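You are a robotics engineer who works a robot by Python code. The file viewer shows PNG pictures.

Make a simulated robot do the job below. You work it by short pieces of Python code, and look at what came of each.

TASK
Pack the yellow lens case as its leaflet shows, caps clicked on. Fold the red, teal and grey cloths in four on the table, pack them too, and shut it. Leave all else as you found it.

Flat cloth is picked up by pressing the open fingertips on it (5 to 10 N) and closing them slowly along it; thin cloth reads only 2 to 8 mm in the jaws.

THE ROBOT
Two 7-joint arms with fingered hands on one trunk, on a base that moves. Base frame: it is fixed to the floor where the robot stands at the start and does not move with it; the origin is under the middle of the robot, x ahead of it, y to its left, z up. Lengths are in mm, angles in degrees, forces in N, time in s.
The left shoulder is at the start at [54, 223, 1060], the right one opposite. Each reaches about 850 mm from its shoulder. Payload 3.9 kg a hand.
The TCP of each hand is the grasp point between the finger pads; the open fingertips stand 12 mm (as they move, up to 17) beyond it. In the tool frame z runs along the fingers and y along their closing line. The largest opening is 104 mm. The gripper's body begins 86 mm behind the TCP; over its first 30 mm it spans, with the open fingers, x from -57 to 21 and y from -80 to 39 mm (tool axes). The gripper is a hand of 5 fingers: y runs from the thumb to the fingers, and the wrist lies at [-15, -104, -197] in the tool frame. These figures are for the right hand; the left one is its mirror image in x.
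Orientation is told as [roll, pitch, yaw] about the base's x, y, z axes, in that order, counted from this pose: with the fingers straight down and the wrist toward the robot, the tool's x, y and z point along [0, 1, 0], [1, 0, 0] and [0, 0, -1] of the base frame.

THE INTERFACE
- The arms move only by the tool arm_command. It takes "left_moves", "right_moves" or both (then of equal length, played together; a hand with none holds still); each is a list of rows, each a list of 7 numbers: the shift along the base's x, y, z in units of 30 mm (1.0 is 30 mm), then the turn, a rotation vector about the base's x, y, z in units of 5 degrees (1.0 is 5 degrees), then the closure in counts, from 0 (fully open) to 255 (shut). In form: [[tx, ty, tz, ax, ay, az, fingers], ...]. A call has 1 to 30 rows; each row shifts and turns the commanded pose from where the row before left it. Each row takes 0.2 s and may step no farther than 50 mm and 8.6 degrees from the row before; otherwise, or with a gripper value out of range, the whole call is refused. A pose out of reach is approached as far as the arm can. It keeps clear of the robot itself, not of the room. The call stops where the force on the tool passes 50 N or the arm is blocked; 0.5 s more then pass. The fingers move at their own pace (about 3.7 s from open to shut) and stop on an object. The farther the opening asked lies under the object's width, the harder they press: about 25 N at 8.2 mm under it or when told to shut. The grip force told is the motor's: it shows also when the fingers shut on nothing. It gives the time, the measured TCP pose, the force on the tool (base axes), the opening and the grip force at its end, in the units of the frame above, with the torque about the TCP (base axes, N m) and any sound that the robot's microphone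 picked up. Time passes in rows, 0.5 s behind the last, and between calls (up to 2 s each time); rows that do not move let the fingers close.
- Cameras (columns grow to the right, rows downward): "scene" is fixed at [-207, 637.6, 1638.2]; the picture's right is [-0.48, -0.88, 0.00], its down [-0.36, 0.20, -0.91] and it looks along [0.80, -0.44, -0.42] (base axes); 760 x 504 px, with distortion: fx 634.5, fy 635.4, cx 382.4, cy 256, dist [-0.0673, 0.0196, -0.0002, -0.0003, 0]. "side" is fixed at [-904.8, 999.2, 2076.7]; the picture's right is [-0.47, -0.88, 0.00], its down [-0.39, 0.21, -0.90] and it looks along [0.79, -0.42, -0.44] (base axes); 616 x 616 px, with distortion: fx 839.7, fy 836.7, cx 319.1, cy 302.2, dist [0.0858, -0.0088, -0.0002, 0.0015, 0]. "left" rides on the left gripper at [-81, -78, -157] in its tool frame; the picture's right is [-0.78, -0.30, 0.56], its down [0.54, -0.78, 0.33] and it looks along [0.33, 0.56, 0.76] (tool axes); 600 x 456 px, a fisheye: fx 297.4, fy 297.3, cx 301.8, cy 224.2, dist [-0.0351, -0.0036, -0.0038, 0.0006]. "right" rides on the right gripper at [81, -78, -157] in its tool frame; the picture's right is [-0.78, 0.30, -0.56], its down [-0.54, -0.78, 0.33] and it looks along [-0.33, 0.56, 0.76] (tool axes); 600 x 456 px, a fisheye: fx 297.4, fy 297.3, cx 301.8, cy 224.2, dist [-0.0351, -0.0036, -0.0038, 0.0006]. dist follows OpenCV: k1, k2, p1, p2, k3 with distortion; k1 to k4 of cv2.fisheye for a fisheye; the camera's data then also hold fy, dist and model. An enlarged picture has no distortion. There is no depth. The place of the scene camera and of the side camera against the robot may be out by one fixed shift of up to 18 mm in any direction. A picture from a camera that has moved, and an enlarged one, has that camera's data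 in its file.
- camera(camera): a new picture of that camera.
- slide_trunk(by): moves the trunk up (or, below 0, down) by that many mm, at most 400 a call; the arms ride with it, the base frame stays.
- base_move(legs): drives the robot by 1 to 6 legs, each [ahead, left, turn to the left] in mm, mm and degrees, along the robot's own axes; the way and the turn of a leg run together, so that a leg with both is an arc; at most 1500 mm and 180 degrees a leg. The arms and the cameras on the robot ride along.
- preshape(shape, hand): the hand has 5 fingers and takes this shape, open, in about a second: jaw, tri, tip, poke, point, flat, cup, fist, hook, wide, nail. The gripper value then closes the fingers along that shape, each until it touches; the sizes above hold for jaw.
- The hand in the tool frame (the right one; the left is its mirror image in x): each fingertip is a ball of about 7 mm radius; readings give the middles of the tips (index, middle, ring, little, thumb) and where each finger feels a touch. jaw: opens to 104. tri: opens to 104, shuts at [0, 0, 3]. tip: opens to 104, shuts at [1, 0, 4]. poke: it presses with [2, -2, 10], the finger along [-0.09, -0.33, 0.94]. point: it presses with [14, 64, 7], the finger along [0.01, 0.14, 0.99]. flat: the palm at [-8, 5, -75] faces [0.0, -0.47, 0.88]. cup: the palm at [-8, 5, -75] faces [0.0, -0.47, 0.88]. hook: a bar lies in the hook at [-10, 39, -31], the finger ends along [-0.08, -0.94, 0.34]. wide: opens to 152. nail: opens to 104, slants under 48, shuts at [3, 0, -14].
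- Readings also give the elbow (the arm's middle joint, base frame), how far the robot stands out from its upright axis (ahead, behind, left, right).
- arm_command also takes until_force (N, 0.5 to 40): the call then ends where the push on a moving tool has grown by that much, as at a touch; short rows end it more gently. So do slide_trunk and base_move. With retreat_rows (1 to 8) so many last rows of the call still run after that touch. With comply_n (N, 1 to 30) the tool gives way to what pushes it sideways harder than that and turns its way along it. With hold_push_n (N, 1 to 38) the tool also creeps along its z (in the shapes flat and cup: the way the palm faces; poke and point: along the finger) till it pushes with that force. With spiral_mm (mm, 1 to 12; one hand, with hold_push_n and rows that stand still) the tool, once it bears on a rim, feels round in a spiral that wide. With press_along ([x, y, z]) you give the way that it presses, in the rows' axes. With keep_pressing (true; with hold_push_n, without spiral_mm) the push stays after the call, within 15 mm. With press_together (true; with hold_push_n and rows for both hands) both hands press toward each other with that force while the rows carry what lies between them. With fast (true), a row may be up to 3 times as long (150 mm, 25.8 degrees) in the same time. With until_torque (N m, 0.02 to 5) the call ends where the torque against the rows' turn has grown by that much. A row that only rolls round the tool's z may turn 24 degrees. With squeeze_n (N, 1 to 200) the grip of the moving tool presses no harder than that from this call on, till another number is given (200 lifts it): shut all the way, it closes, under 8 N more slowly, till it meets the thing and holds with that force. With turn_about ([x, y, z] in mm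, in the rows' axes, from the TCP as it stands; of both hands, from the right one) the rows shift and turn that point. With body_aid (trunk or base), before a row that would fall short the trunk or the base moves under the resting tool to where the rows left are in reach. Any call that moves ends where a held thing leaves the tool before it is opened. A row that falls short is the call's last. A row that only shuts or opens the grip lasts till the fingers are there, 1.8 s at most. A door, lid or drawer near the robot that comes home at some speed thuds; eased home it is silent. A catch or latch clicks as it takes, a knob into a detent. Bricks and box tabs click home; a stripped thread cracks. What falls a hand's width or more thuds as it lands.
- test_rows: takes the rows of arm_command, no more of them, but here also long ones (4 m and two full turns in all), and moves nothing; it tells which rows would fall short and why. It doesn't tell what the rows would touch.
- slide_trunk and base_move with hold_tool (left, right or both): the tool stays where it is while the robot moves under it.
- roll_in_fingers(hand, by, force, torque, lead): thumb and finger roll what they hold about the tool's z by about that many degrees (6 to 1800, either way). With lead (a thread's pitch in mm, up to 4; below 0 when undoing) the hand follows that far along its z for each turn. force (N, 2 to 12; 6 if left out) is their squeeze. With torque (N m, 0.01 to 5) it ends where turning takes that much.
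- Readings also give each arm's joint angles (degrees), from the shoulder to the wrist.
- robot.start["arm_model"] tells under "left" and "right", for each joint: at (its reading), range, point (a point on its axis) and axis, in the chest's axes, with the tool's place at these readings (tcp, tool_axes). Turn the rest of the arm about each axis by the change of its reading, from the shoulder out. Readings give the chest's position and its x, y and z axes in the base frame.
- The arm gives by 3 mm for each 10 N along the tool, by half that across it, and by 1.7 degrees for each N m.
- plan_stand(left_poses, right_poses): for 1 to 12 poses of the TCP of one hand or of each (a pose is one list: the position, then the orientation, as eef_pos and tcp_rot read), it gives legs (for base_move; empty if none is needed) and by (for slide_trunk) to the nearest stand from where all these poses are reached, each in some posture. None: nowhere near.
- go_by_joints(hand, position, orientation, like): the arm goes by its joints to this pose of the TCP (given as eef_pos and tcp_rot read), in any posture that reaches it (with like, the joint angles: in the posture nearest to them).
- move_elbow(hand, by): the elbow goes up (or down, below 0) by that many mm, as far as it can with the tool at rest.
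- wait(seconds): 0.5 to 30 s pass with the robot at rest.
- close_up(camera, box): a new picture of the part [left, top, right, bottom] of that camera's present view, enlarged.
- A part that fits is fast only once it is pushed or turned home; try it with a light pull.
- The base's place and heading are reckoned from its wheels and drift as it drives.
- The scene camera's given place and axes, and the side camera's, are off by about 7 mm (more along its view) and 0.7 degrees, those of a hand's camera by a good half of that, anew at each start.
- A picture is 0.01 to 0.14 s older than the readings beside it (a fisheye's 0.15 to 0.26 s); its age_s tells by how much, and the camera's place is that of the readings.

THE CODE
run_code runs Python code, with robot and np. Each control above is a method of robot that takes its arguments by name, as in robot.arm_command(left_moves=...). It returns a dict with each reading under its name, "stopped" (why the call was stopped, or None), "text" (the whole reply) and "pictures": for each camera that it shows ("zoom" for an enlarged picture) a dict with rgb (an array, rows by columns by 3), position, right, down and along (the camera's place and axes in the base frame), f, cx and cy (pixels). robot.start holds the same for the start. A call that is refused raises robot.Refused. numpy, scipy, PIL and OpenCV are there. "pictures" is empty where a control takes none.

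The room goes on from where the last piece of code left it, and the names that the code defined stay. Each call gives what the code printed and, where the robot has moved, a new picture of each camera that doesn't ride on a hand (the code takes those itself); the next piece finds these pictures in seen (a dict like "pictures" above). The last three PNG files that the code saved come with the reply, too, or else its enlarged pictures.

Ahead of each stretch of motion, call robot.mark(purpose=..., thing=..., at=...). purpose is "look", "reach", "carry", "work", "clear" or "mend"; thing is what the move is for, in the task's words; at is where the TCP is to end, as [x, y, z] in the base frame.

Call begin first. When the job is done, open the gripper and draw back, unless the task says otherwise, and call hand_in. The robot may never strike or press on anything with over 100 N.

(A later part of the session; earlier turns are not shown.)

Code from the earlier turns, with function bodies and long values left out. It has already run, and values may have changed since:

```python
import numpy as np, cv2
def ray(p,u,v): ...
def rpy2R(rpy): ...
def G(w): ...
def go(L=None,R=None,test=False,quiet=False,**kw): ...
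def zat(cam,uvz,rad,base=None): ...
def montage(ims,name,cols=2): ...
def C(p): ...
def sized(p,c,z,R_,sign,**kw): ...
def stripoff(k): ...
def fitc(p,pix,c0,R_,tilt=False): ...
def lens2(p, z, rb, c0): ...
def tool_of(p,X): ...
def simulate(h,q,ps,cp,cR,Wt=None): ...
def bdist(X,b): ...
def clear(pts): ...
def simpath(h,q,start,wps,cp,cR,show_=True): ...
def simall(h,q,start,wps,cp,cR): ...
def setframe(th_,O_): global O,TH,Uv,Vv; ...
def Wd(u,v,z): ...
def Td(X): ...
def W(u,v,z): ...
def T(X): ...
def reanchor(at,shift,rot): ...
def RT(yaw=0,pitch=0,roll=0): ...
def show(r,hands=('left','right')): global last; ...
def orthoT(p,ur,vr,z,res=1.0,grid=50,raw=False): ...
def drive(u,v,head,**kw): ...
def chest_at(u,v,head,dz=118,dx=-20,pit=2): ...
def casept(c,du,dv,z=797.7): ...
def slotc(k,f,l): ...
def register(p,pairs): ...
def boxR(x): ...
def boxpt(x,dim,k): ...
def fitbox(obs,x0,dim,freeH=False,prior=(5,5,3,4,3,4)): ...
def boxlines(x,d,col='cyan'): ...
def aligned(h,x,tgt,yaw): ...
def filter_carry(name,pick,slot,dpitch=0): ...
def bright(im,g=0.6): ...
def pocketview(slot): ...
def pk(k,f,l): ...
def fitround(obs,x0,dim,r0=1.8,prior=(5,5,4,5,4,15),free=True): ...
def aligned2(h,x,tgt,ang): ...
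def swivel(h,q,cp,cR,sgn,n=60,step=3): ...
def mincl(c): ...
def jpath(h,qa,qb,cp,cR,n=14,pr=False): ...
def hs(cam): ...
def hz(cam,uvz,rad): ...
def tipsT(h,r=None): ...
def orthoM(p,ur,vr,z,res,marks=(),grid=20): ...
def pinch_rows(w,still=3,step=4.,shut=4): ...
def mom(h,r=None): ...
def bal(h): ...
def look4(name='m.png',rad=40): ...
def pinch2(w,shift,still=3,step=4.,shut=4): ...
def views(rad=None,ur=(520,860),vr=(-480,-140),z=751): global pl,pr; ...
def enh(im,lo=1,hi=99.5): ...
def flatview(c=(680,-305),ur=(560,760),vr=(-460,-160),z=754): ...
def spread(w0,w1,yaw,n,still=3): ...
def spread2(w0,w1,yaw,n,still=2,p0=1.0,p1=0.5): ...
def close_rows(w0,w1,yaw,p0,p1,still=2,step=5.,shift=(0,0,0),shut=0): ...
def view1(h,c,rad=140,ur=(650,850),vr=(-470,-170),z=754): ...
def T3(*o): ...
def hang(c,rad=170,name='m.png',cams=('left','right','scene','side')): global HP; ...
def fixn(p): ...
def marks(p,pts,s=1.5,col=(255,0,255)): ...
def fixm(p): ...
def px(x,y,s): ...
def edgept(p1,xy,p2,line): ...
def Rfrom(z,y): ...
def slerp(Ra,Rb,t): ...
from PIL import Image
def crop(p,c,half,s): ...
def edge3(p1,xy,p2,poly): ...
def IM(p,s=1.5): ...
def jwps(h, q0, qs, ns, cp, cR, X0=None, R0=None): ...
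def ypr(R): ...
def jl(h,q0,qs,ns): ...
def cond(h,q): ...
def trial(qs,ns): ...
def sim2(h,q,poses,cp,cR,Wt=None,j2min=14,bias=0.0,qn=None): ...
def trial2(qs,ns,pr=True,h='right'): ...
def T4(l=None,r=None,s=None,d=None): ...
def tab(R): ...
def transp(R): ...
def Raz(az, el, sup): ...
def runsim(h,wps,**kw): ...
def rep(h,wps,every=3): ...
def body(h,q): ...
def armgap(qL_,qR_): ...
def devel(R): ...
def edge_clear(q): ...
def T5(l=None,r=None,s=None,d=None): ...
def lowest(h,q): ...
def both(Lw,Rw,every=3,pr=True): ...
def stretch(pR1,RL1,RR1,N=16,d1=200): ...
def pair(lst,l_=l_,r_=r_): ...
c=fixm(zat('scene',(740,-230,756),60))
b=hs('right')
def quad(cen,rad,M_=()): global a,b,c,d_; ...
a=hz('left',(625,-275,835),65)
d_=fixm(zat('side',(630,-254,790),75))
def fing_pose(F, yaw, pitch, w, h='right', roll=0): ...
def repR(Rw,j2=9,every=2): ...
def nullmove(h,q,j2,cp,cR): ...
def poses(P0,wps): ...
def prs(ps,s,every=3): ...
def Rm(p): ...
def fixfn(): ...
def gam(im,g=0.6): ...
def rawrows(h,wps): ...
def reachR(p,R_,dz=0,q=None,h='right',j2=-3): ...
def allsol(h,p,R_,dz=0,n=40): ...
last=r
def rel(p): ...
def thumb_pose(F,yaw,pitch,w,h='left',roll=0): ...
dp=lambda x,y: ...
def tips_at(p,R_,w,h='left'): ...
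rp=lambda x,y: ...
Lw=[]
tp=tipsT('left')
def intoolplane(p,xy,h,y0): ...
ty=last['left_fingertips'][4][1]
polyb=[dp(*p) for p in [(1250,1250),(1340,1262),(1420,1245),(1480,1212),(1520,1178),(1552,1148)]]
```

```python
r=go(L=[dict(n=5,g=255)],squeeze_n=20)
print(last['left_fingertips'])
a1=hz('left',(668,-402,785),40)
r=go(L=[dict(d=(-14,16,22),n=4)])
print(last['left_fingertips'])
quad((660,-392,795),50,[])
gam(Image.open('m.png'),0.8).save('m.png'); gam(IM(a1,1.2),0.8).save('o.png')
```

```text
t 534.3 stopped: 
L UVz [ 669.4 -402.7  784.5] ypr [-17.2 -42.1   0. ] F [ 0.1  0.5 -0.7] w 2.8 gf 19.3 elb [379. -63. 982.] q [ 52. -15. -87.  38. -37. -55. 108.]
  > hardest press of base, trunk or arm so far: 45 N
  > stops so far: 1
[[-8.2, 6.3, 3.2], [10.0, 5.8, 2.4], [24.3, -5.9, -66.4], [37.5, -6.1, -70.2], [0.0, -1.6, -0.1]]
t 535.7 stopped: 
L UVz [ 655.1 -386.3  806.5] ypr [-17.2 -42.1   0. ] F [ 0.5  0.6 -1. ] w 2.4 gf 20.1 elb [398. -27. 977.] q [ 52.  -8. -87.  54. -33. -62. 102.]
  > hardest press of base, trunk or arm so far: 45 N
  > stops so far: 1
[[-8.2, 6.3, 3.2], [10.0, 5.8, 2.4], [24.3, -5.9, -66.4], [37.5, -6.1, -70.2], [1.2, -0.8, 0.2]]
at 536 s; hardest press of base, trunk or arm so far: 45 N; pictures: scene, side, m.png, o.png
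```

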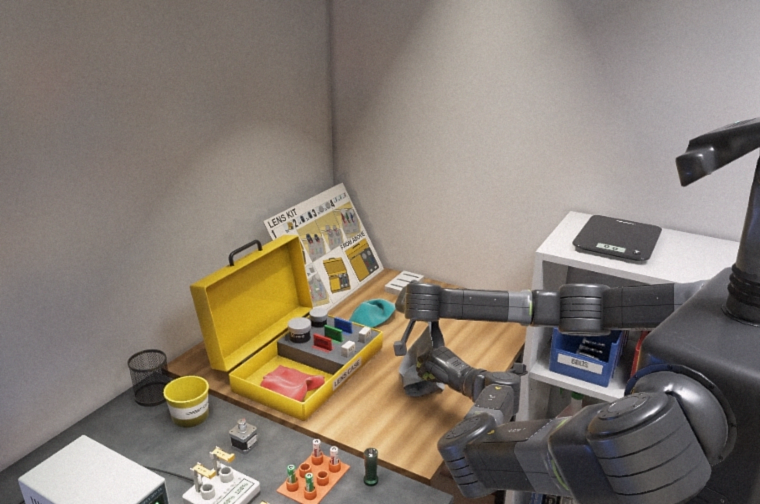

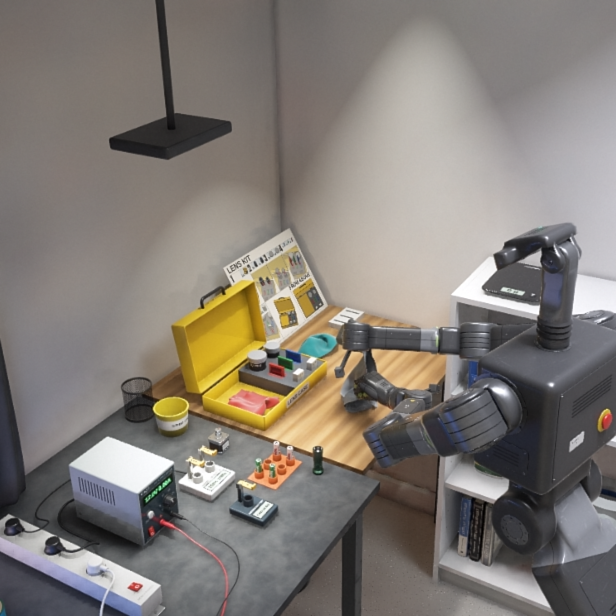

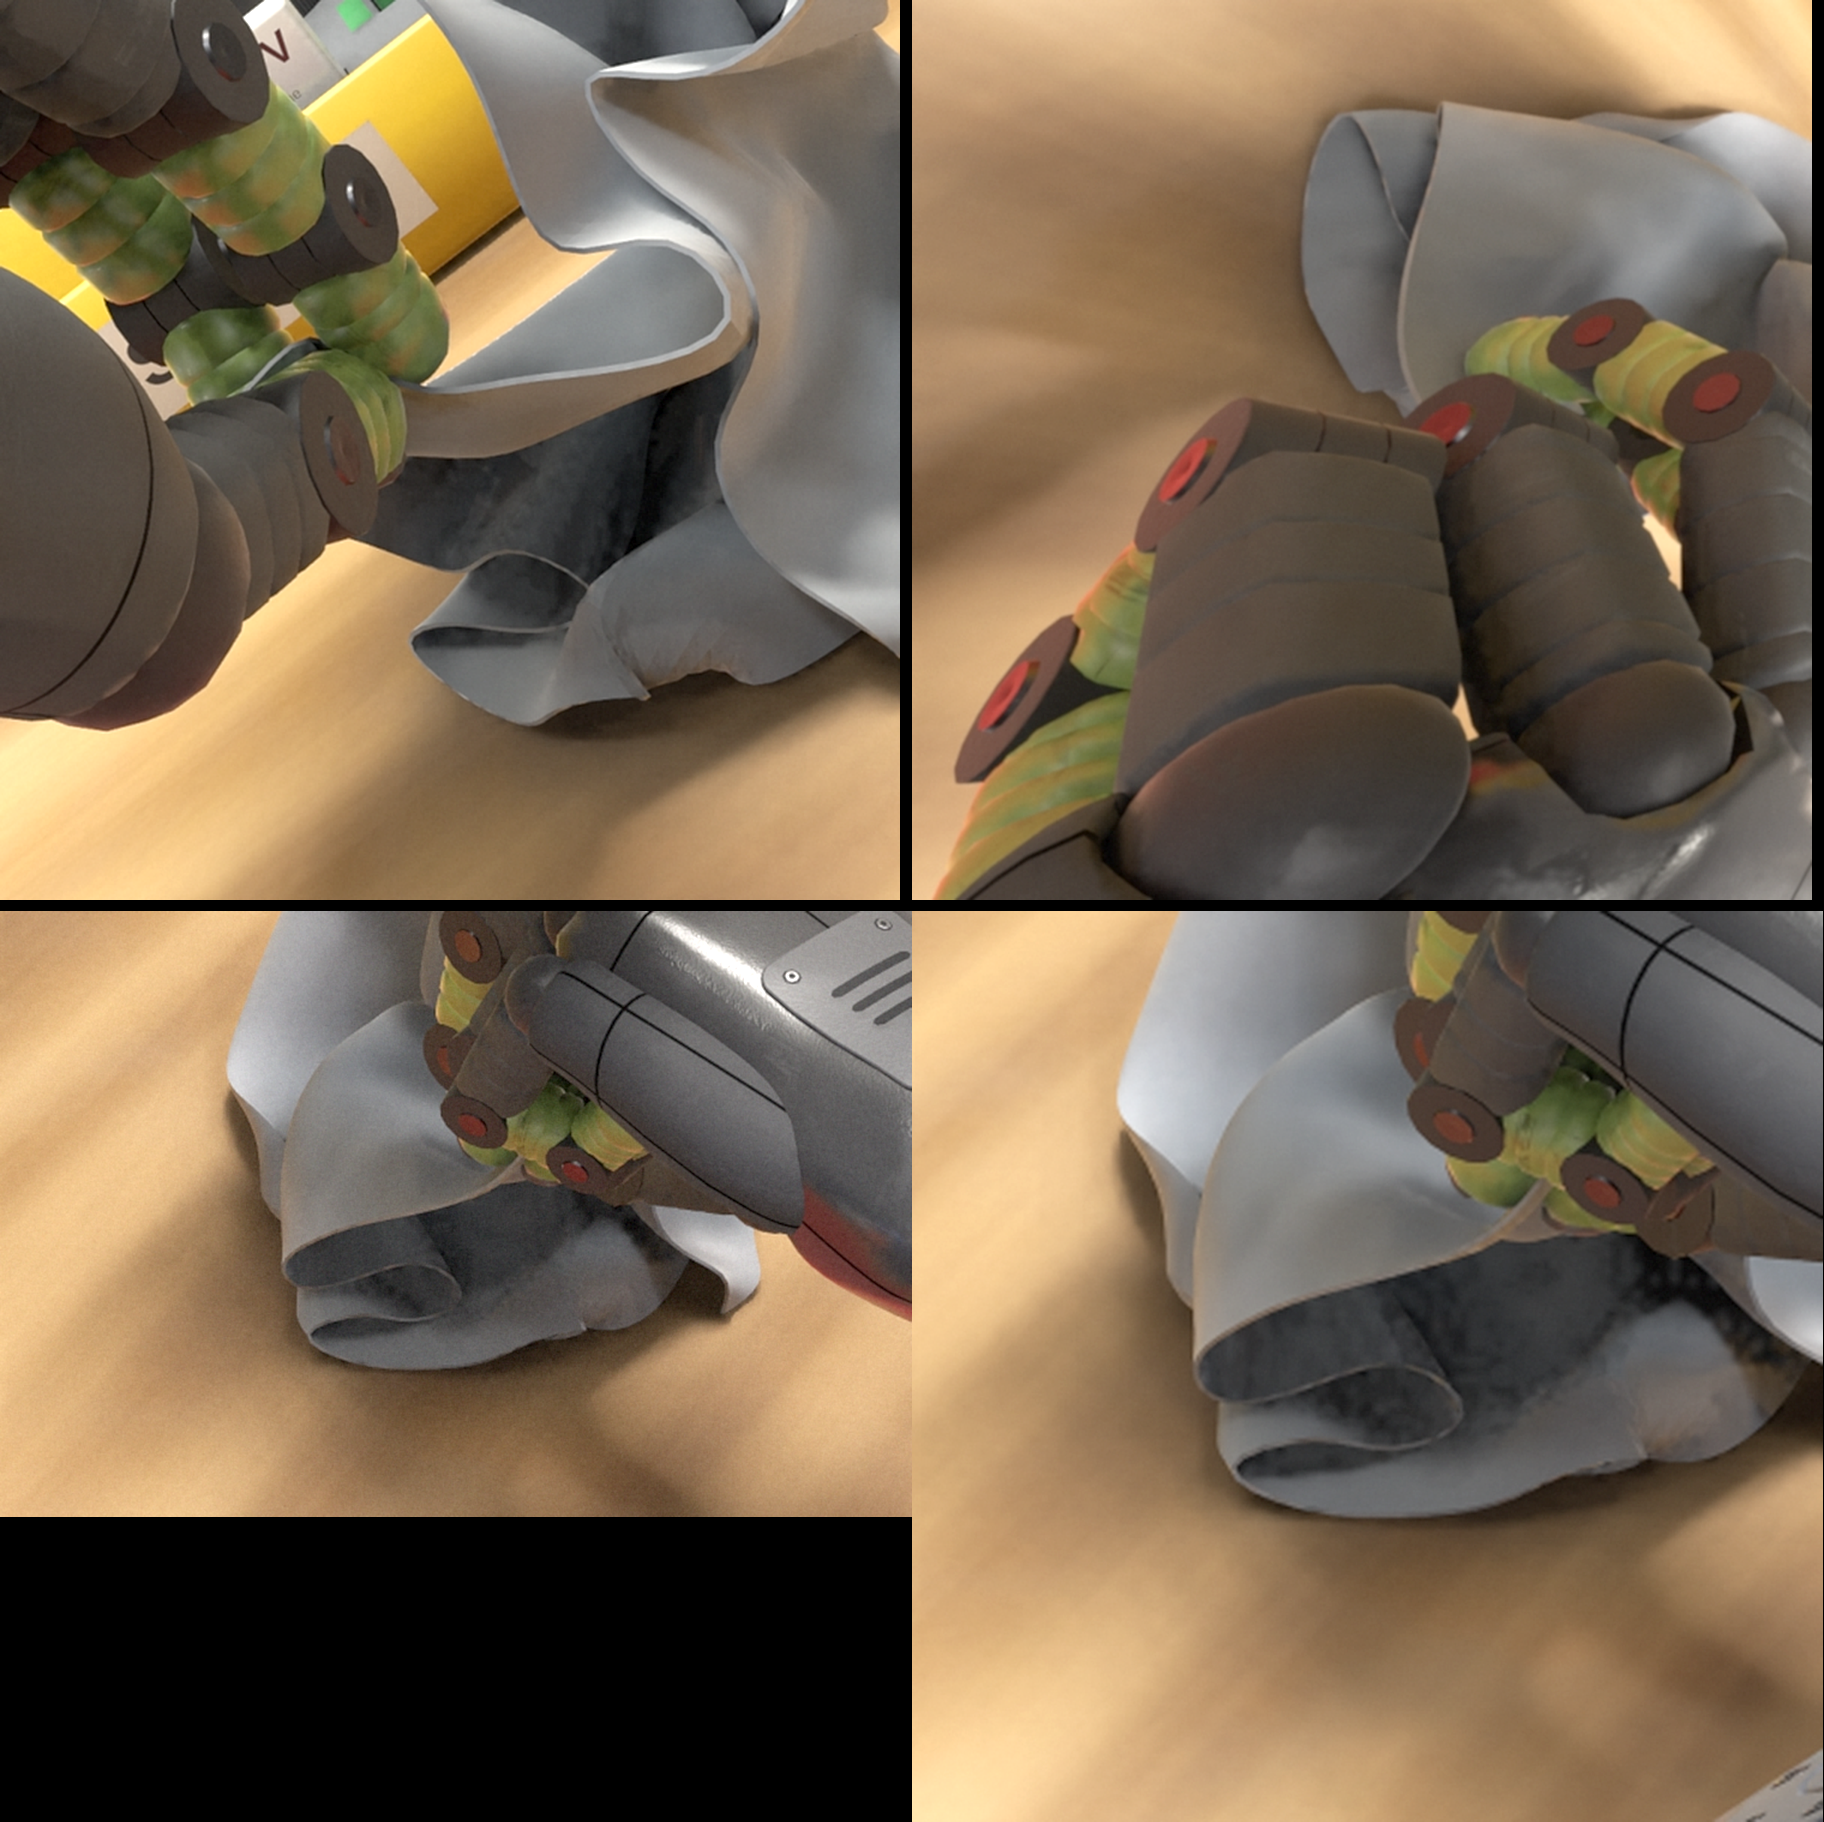

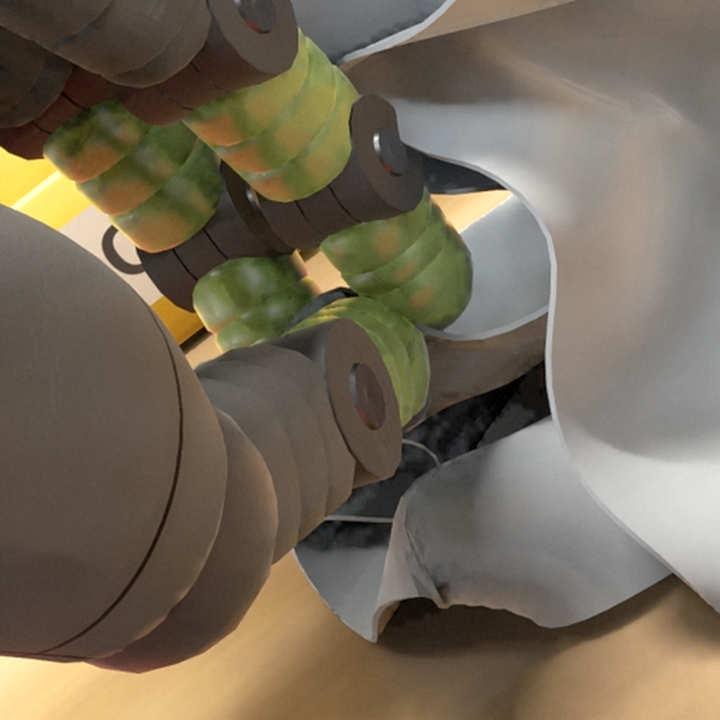

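```python
RLh=RT(-3,-15,-45); RRh=RT(-5,-15,5)
Lw=[dict(p=(635,-310,835),R=RT(-15,-35,-10),n=4),dict(p=(622,-255,890),R=RT(-10,-25,-25),n=4),dict(p=(622,-215,1005),R=RLh,n=7)]
Rw=[dict(p=(675,-470,925),R=RT(-12,-5,-30),n=4),dict(p=(645,-440,950),R=RT(-8,-10,-8),n=4),dict(p=(622,-417,1005),R=RRh,n=7)]
sl,sr=both(Lw,Rw,2)
def pair2(lst,VR,SP,lo,ro):
    Lw=[];Rw=[]
    for U_,z_,pt,n in lst:
        Lw.append(dict(p=(U_,VR+SP,z_),R=RT(lo[0],pt,lo[1]),n=n)); Rw.append(dict(p=(U_,VR,z_),R=RT(ro[0],pt,ro[1]),n=n))
    return Lw,Rw
L2,R2_=pair2([(607,994,-15,3),(621,974,-15,2),(673,926,-13,4),(718,888,-13,3),(753,862,-13,3)],-417,203,(-3,-45),(-5,5))
L3=[dict(p=(680,-214,850),R=RT(-25,-25,-25),n=5),dict(p=(615,-214,780),R=RT(-45,-33,-5),n=5)]; R3_=[dict(p=(680,-417,850),R=RT(0,-25,5),n=5),dict(p=(615,-417,780),R=RT(3,-33,5),n=5)]
print('---'); both(Lw+L2+L3,Rw+R2_+R3_,5);
```

```text
1 L [ 646 -348  821] [ 52   3 -85  72 -28 -64  98] R [ 686 -467  915] [ 64  11 -58  64   0 -87  24] elbR [ 330 -452 1036] d 157 46 shelf 123 err 0.00 0.00
3 L [ 635 -310  835] [ 52  13 -83  86 -22 -63  96] R [ 675 -470  925] [ 61  17 -52  75   6 -86  26] elbR [ 307 -484 1026] d 188 64 shelf 91 err 0.00 0.00
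5 L [ 629 -283  862] [ 53  21 -80  96 -14 -62  96] R [ 660 -455  938] [ 57  22 -46  86  13 -84  27] elbR [ 284 -505 1013] d 191 86 shelf 70 err 0.00 0.00
7 L [ 622 -255  890] [ 53  28 -76 105  -4 -59  96] R [ 645 -440  950] [ 52  26 -40  94  21 -80  28] elbR [ 259 -522 1000] d 196 90 shelf 54 err 0.00 0.00
9 L [ 622 -244  923] [ 55  32 -73 109   2 -58  98] R [ 638 -433  966] [ 51  27 -37  97  24 -80  28] elbR [ 253 -527  999] d 195 92 shelf 48 err 0.00 0.00
11 L [ 622 -232  956] [ 56  36 -69 113   9 -57  99] R [ 632 -427  981] [ 51  28 -35 100  28 -79  29] elbR [ 247 -532  999] d 197 105 shelf 43 err 0.00 0.00
13 L [ 622 -221  989] [ 58  39 -66 115  15 -55 101] R [ 625 -420  997] [ 50  29 -32 102  31 -79  29] elbR [ 241 -537  998] d 200 127 shelf 38 err 0.00 0.00
14 L [ 622 -215 1005] [ 58  41 -65 117  19 -54 101] R [ 622 -417 1005] [ 50  30 -31 104  33 -78  29] elbR [ 239 -539  997] d 202 141 shelf 36 err 0.00 0.00
---
4 L [ 632 -296  849] [ 52  17 -81  91 -18 -63  96] R [ 668 -462  931] [ 59  20 -49  81   9 -85  26] elbR [ 295 -495 1019] d 189 73 shelf 80 err 0.00 0.00
9 L [ 622 -244  923] [ 55  32 -73 109   2 -58  98] R [ 638 -433  966] [ 51  27 -37  97  24 -80  28] elbR [ 253 -527  999] d 195 92 shelf 48 err 0.00 0.00
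14 L [ 622 -215 1005] [ 58  41 -65 117  19 -54 101] R [ 622 -417 1005] [ 50  30 -31 104  33 -78  29] elbR [ 239 -539  997] d 202 141 shelf 36 err 0.00 0.00
19 L [ 621 -214  974] [ 54  41 -65 115  14 -51 103] R [ 621 -417  974] [ 46  30 -31 103  31 -74  29] elbR [ 225 -537  983] d 203 142 shelf 38 err 0.00 0.00
24 L [ 688 -214  913] [ 55  37 -68  96  17 -36  99] R [ 688 -417  913] [ 49  22 -35  82  29 -63  23] elbR [ 260 -503  984] d 203 142 shelf 72 err 0.00 0.00
29 L [ 753 -214  862] [ 58  30 -73  74  22 -21  94] R [ 753 -417  862] [ 56  13 -38  56  30 -48  15] elbR [ 304 -461 1002] d 203 142 shelf 114 err 0.00 0.00
34 L [ 680 -214  850] [ 56  36 -78  89   9 -24  84] R [ 680 -417  850] [ 37  25 -35  83  26 -39  19] elbR [ 208 -505  943] d 203 147 shelf 70 err 0.00 0.00
39 L [ 615 -214  780] [ 40  35 -73  92 -20 -22  79] R [ 615 -417  780] [ 20  30 -33  87  22 -19  18] elbR [ 125 -508  911] d 203 153 shelf 67 err 0.00 0.00
at 536 s; hardest press of base, trunk or arm so far: 45 N; pictures: none, as the robot has not moved
```

```python
robot.mark(purpose='mend',thing='grey cloth',at=[float(x) for x in W(622,-315,1005)])
r=go(L=Lw,R=Rw)
quad((630,-315,900),160,[])
gam(Image.open('m.png'),0.85).save('m.png')
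```

```text
t 539.2 stopped: 
L UVz [ 620.1 -215.8 1006.2] ypr [ -2.9 -15.1 -45.2] F [-0.4 -2.3 -0.4] w 1.8 gf 19.4 elb [ 441.  234. 1044.] q [ 58.  40. -65. 117.  18. -55. 102.]
R UVz [ 621.4 -416.2 1007. ] ypr [ -5.2 -14.8   5.2] F [-0.1  3.2  0.8] w 0.0 gf 19.2 elb [ 238. -538.  999.] q [ 50.  30. -30. 104.  33. -79.  29.]
  > hardest press of base, trunk or arm so far: 45 N
  > stops so far: 1
at 543 s; hardest press of base, trunk or arm so far: 45 N; pictures: scene, side, m.png
```

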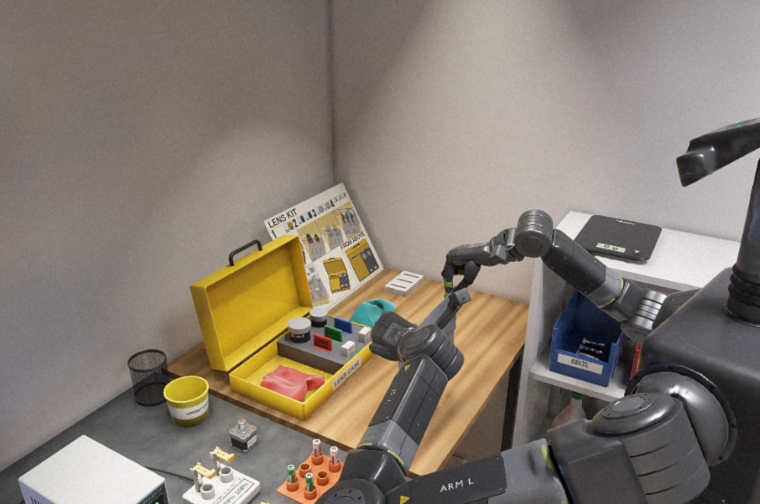

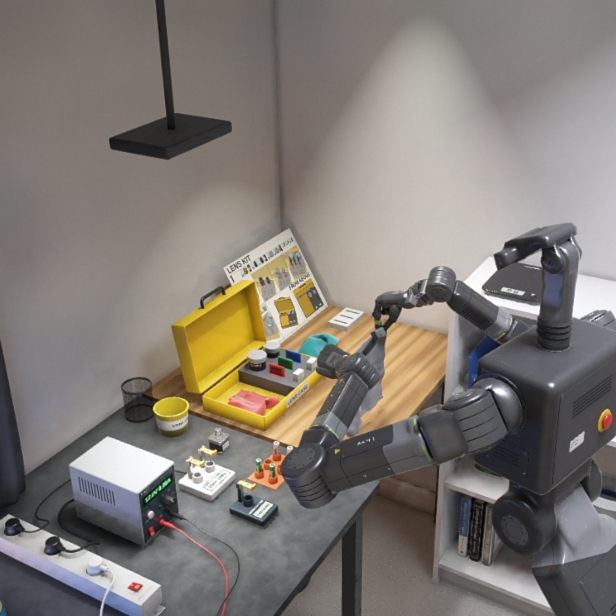

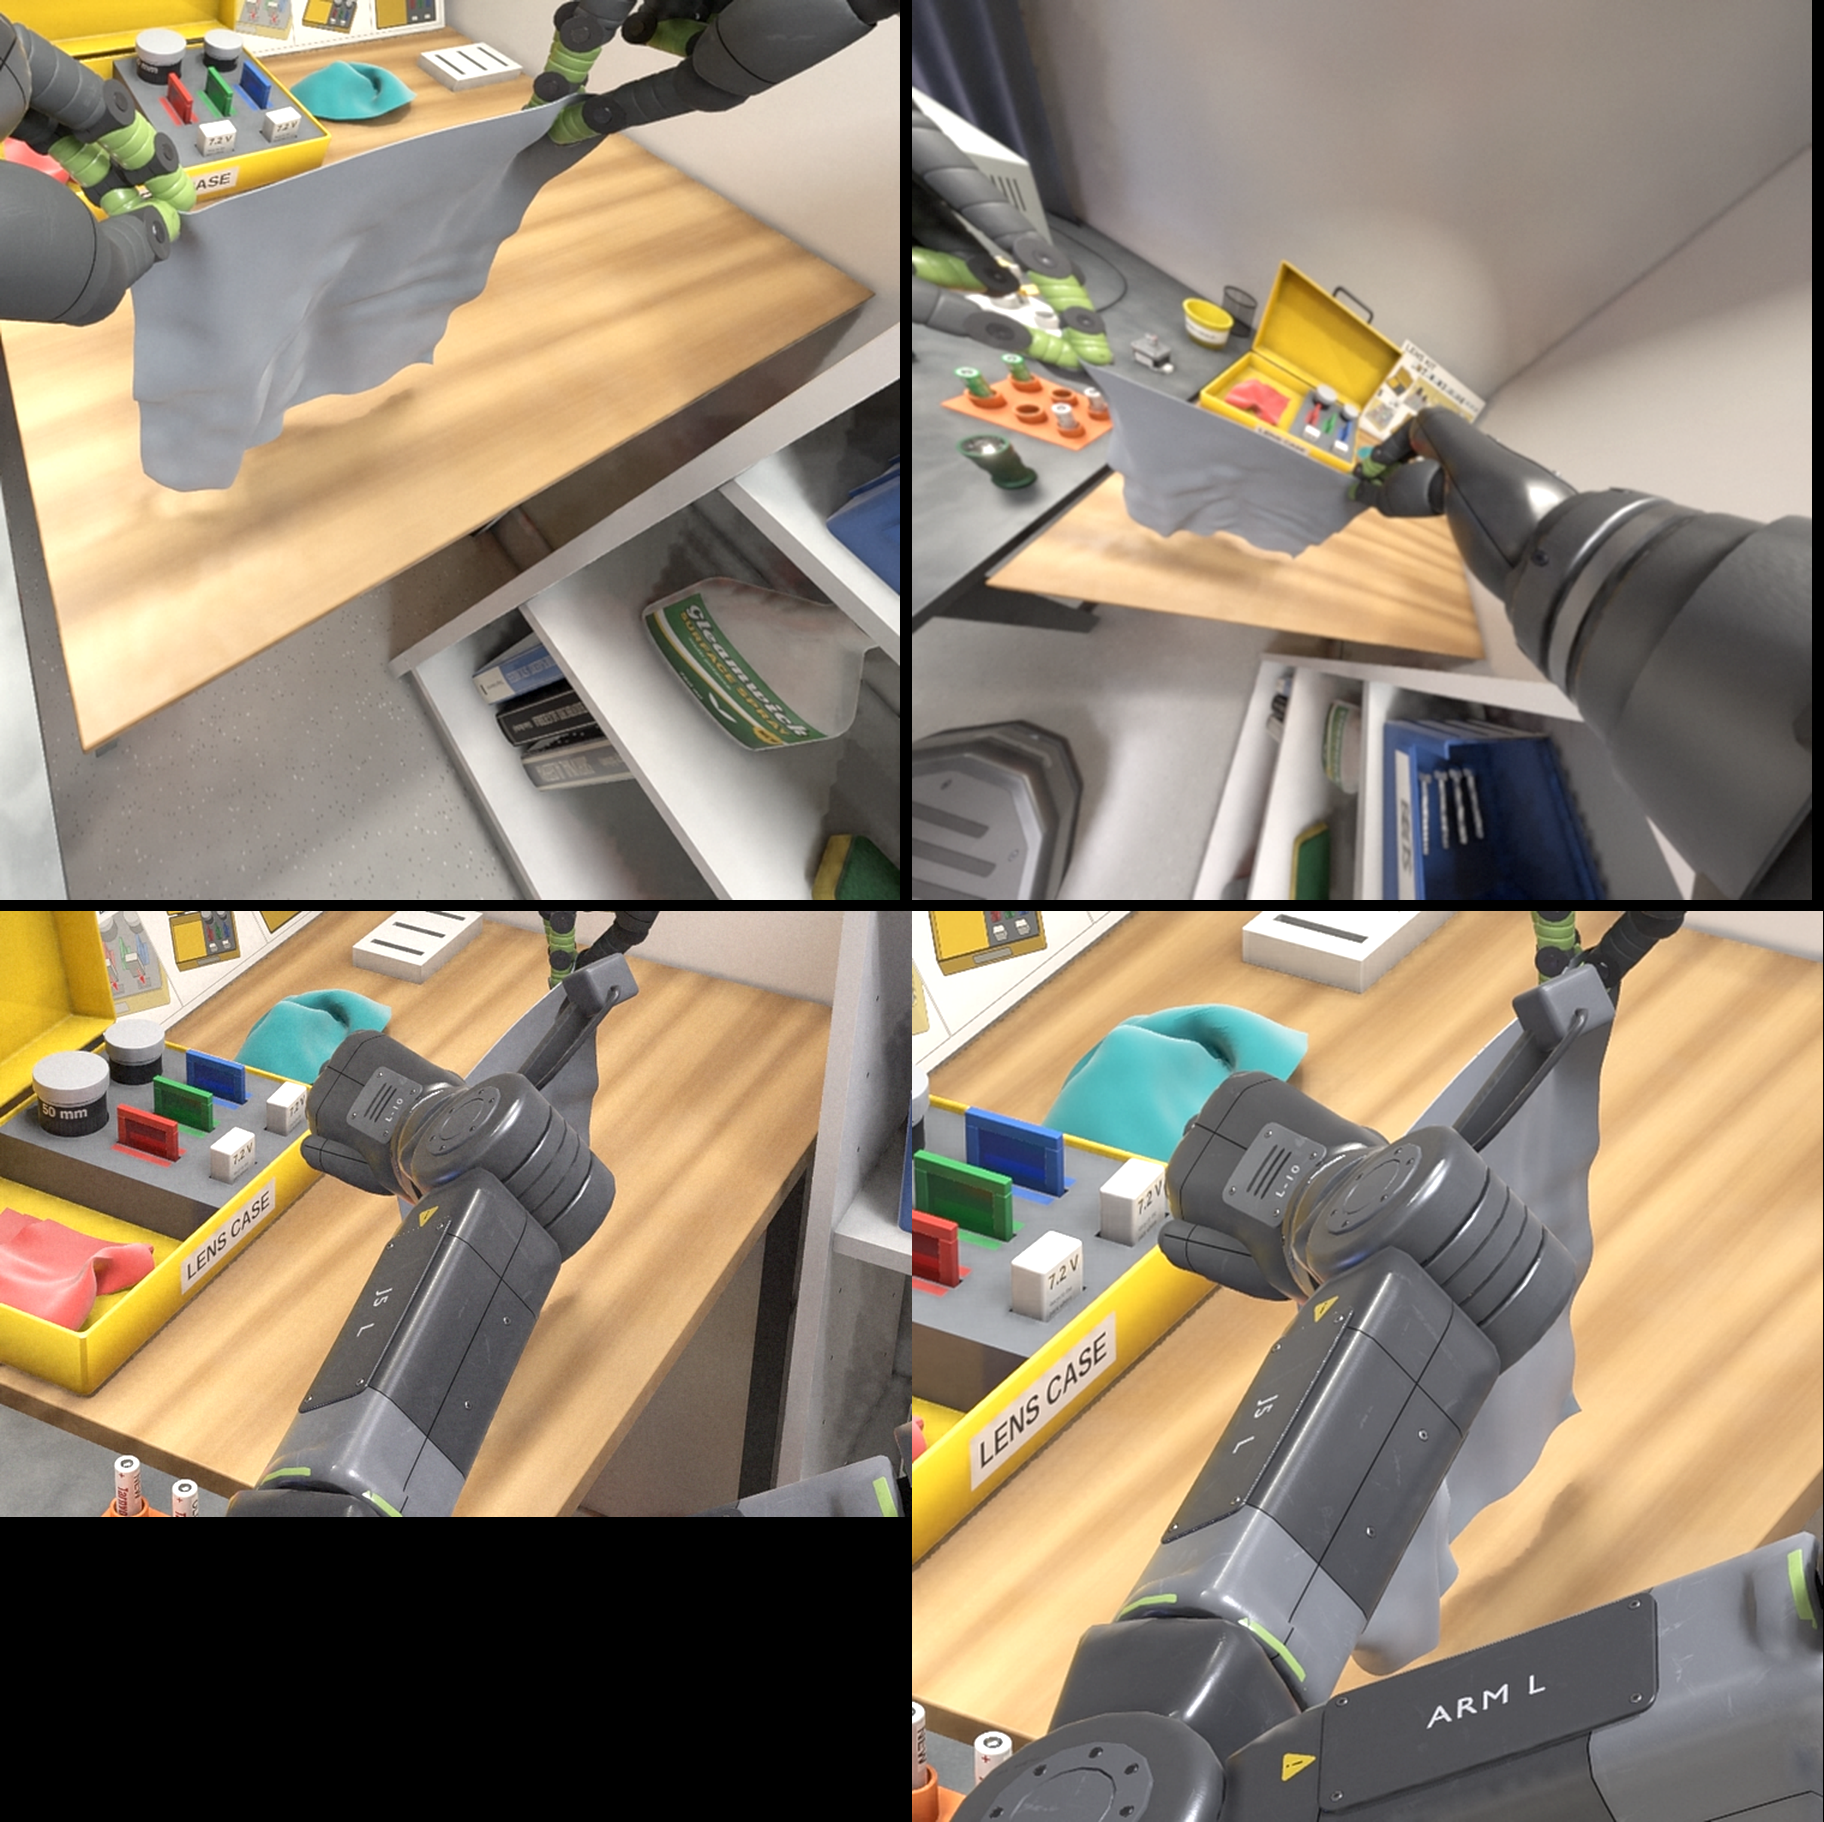

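```python
a=hz('left',(615,-240,790),60); b=hz('right',(615,-240,790),70); a2=hz('left',(620,-330,830),130); d_=fixm(zat('side',(615,-240,790),70))
montage([gam(IM(a),0.9),gam(IM(b),0.9),gam(IM(a2),0.9),gam(IM(d_,1.48),0.9)],'m.png')
```

```text
at 543 s; hardest press of base, trunk or arm so far: 45 N; pictures: m.png
```

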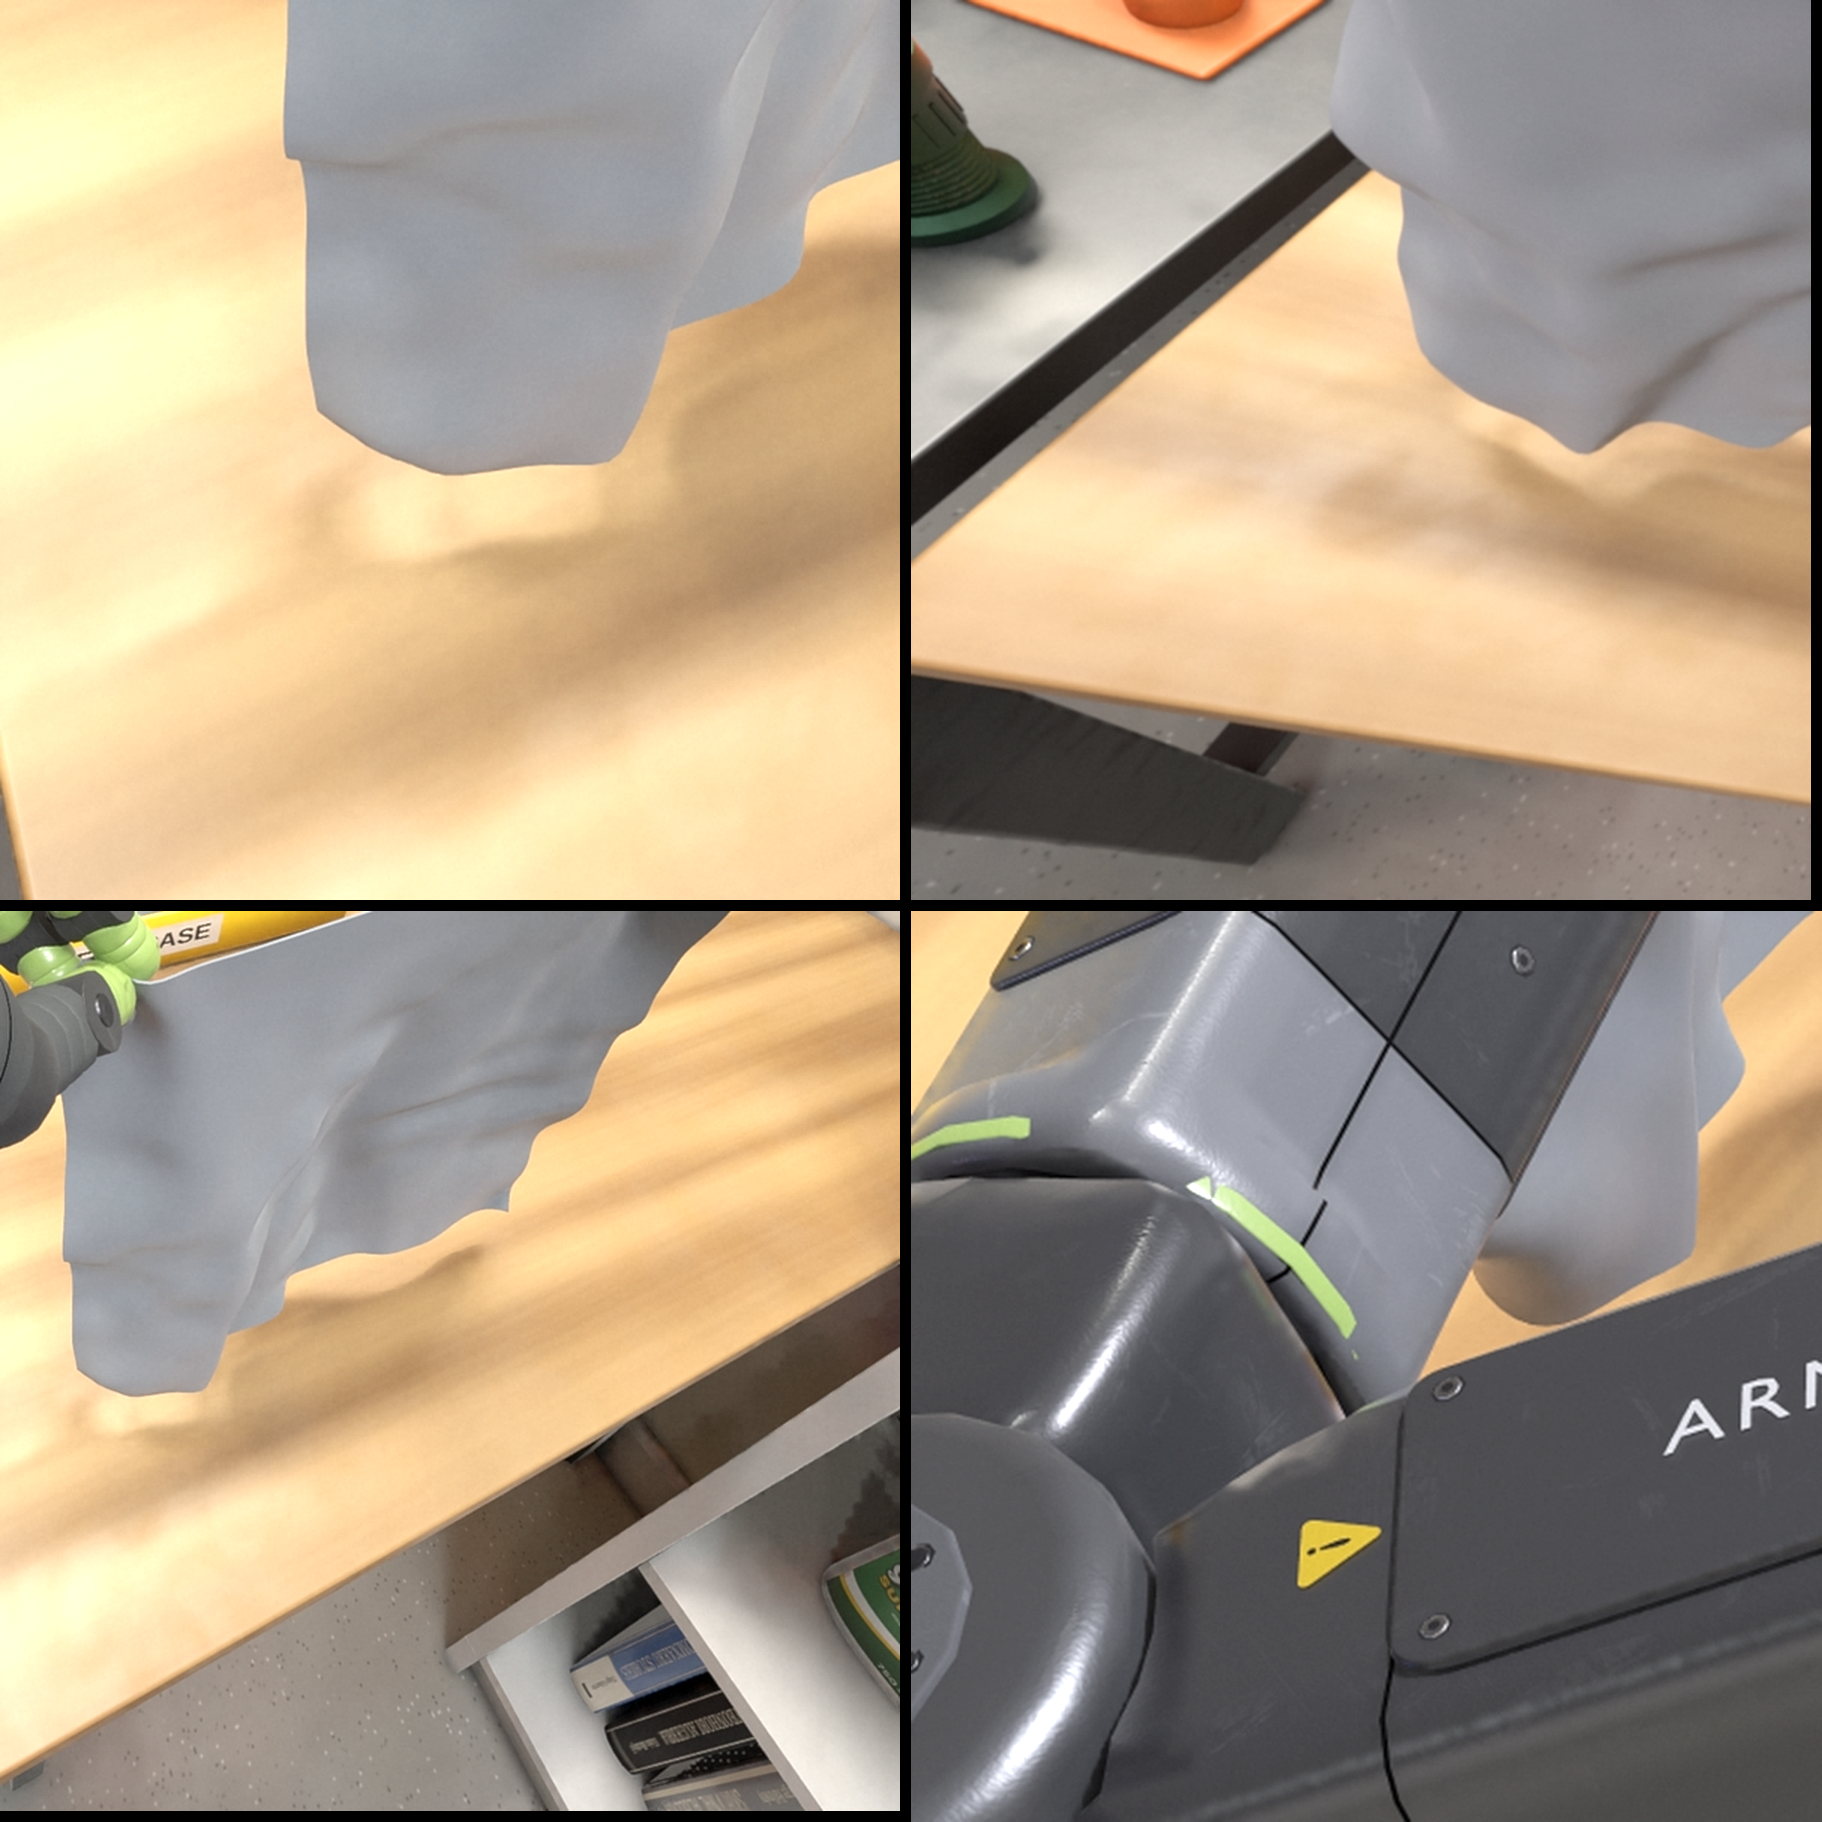

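```python
robot.mark(purpose='mend',thing='grey cloth',at=[float(x) for x in W(760,-315,862)])
L2,R2_=pair2([(612,992,-15,3),(632,975,-15,3),(684,928,-13,5),(728,889,-13,3),(762,862,-13,3)],-413,196,(-3,-45),(-5,5))
r=go(L=L2,R=R2_)
quad((680,-315,780),150,[])
montage([orthoM(a,(560,820),(-480,-150),752,0.4),orthoM(b,(560,820),(-480,-150),752,0.4)],'o.png')
```

```text
t 547.2 stopped: 
L UVz [ 760.9 -217.3  861.9] ypr [ -3.2 -13.1 -44.9] F [-0.3  0.5 -0.2] w 1.8 gf 19.4 elb [ 452.  174. 1022.] q [ 58.  29. -72.  72.  24. -20.  92.]
R UVz [ 762.  -412.7  862.6] ypr [ -5.1 -12.9   5. ] F [0.  0.6 0.8] w 0.0 gf 8.6 elb [ 311. -453. 1008.] q [ 57.  12. -37.  54.  30. -48.  15.]
  > hardest press of base, trunk or arm so far: 45 N
  > stops so far: 1
at 548 s; hardest press of base, trunk or arm so far: 45 N; pictures: scene, side, m.png, o.png
```

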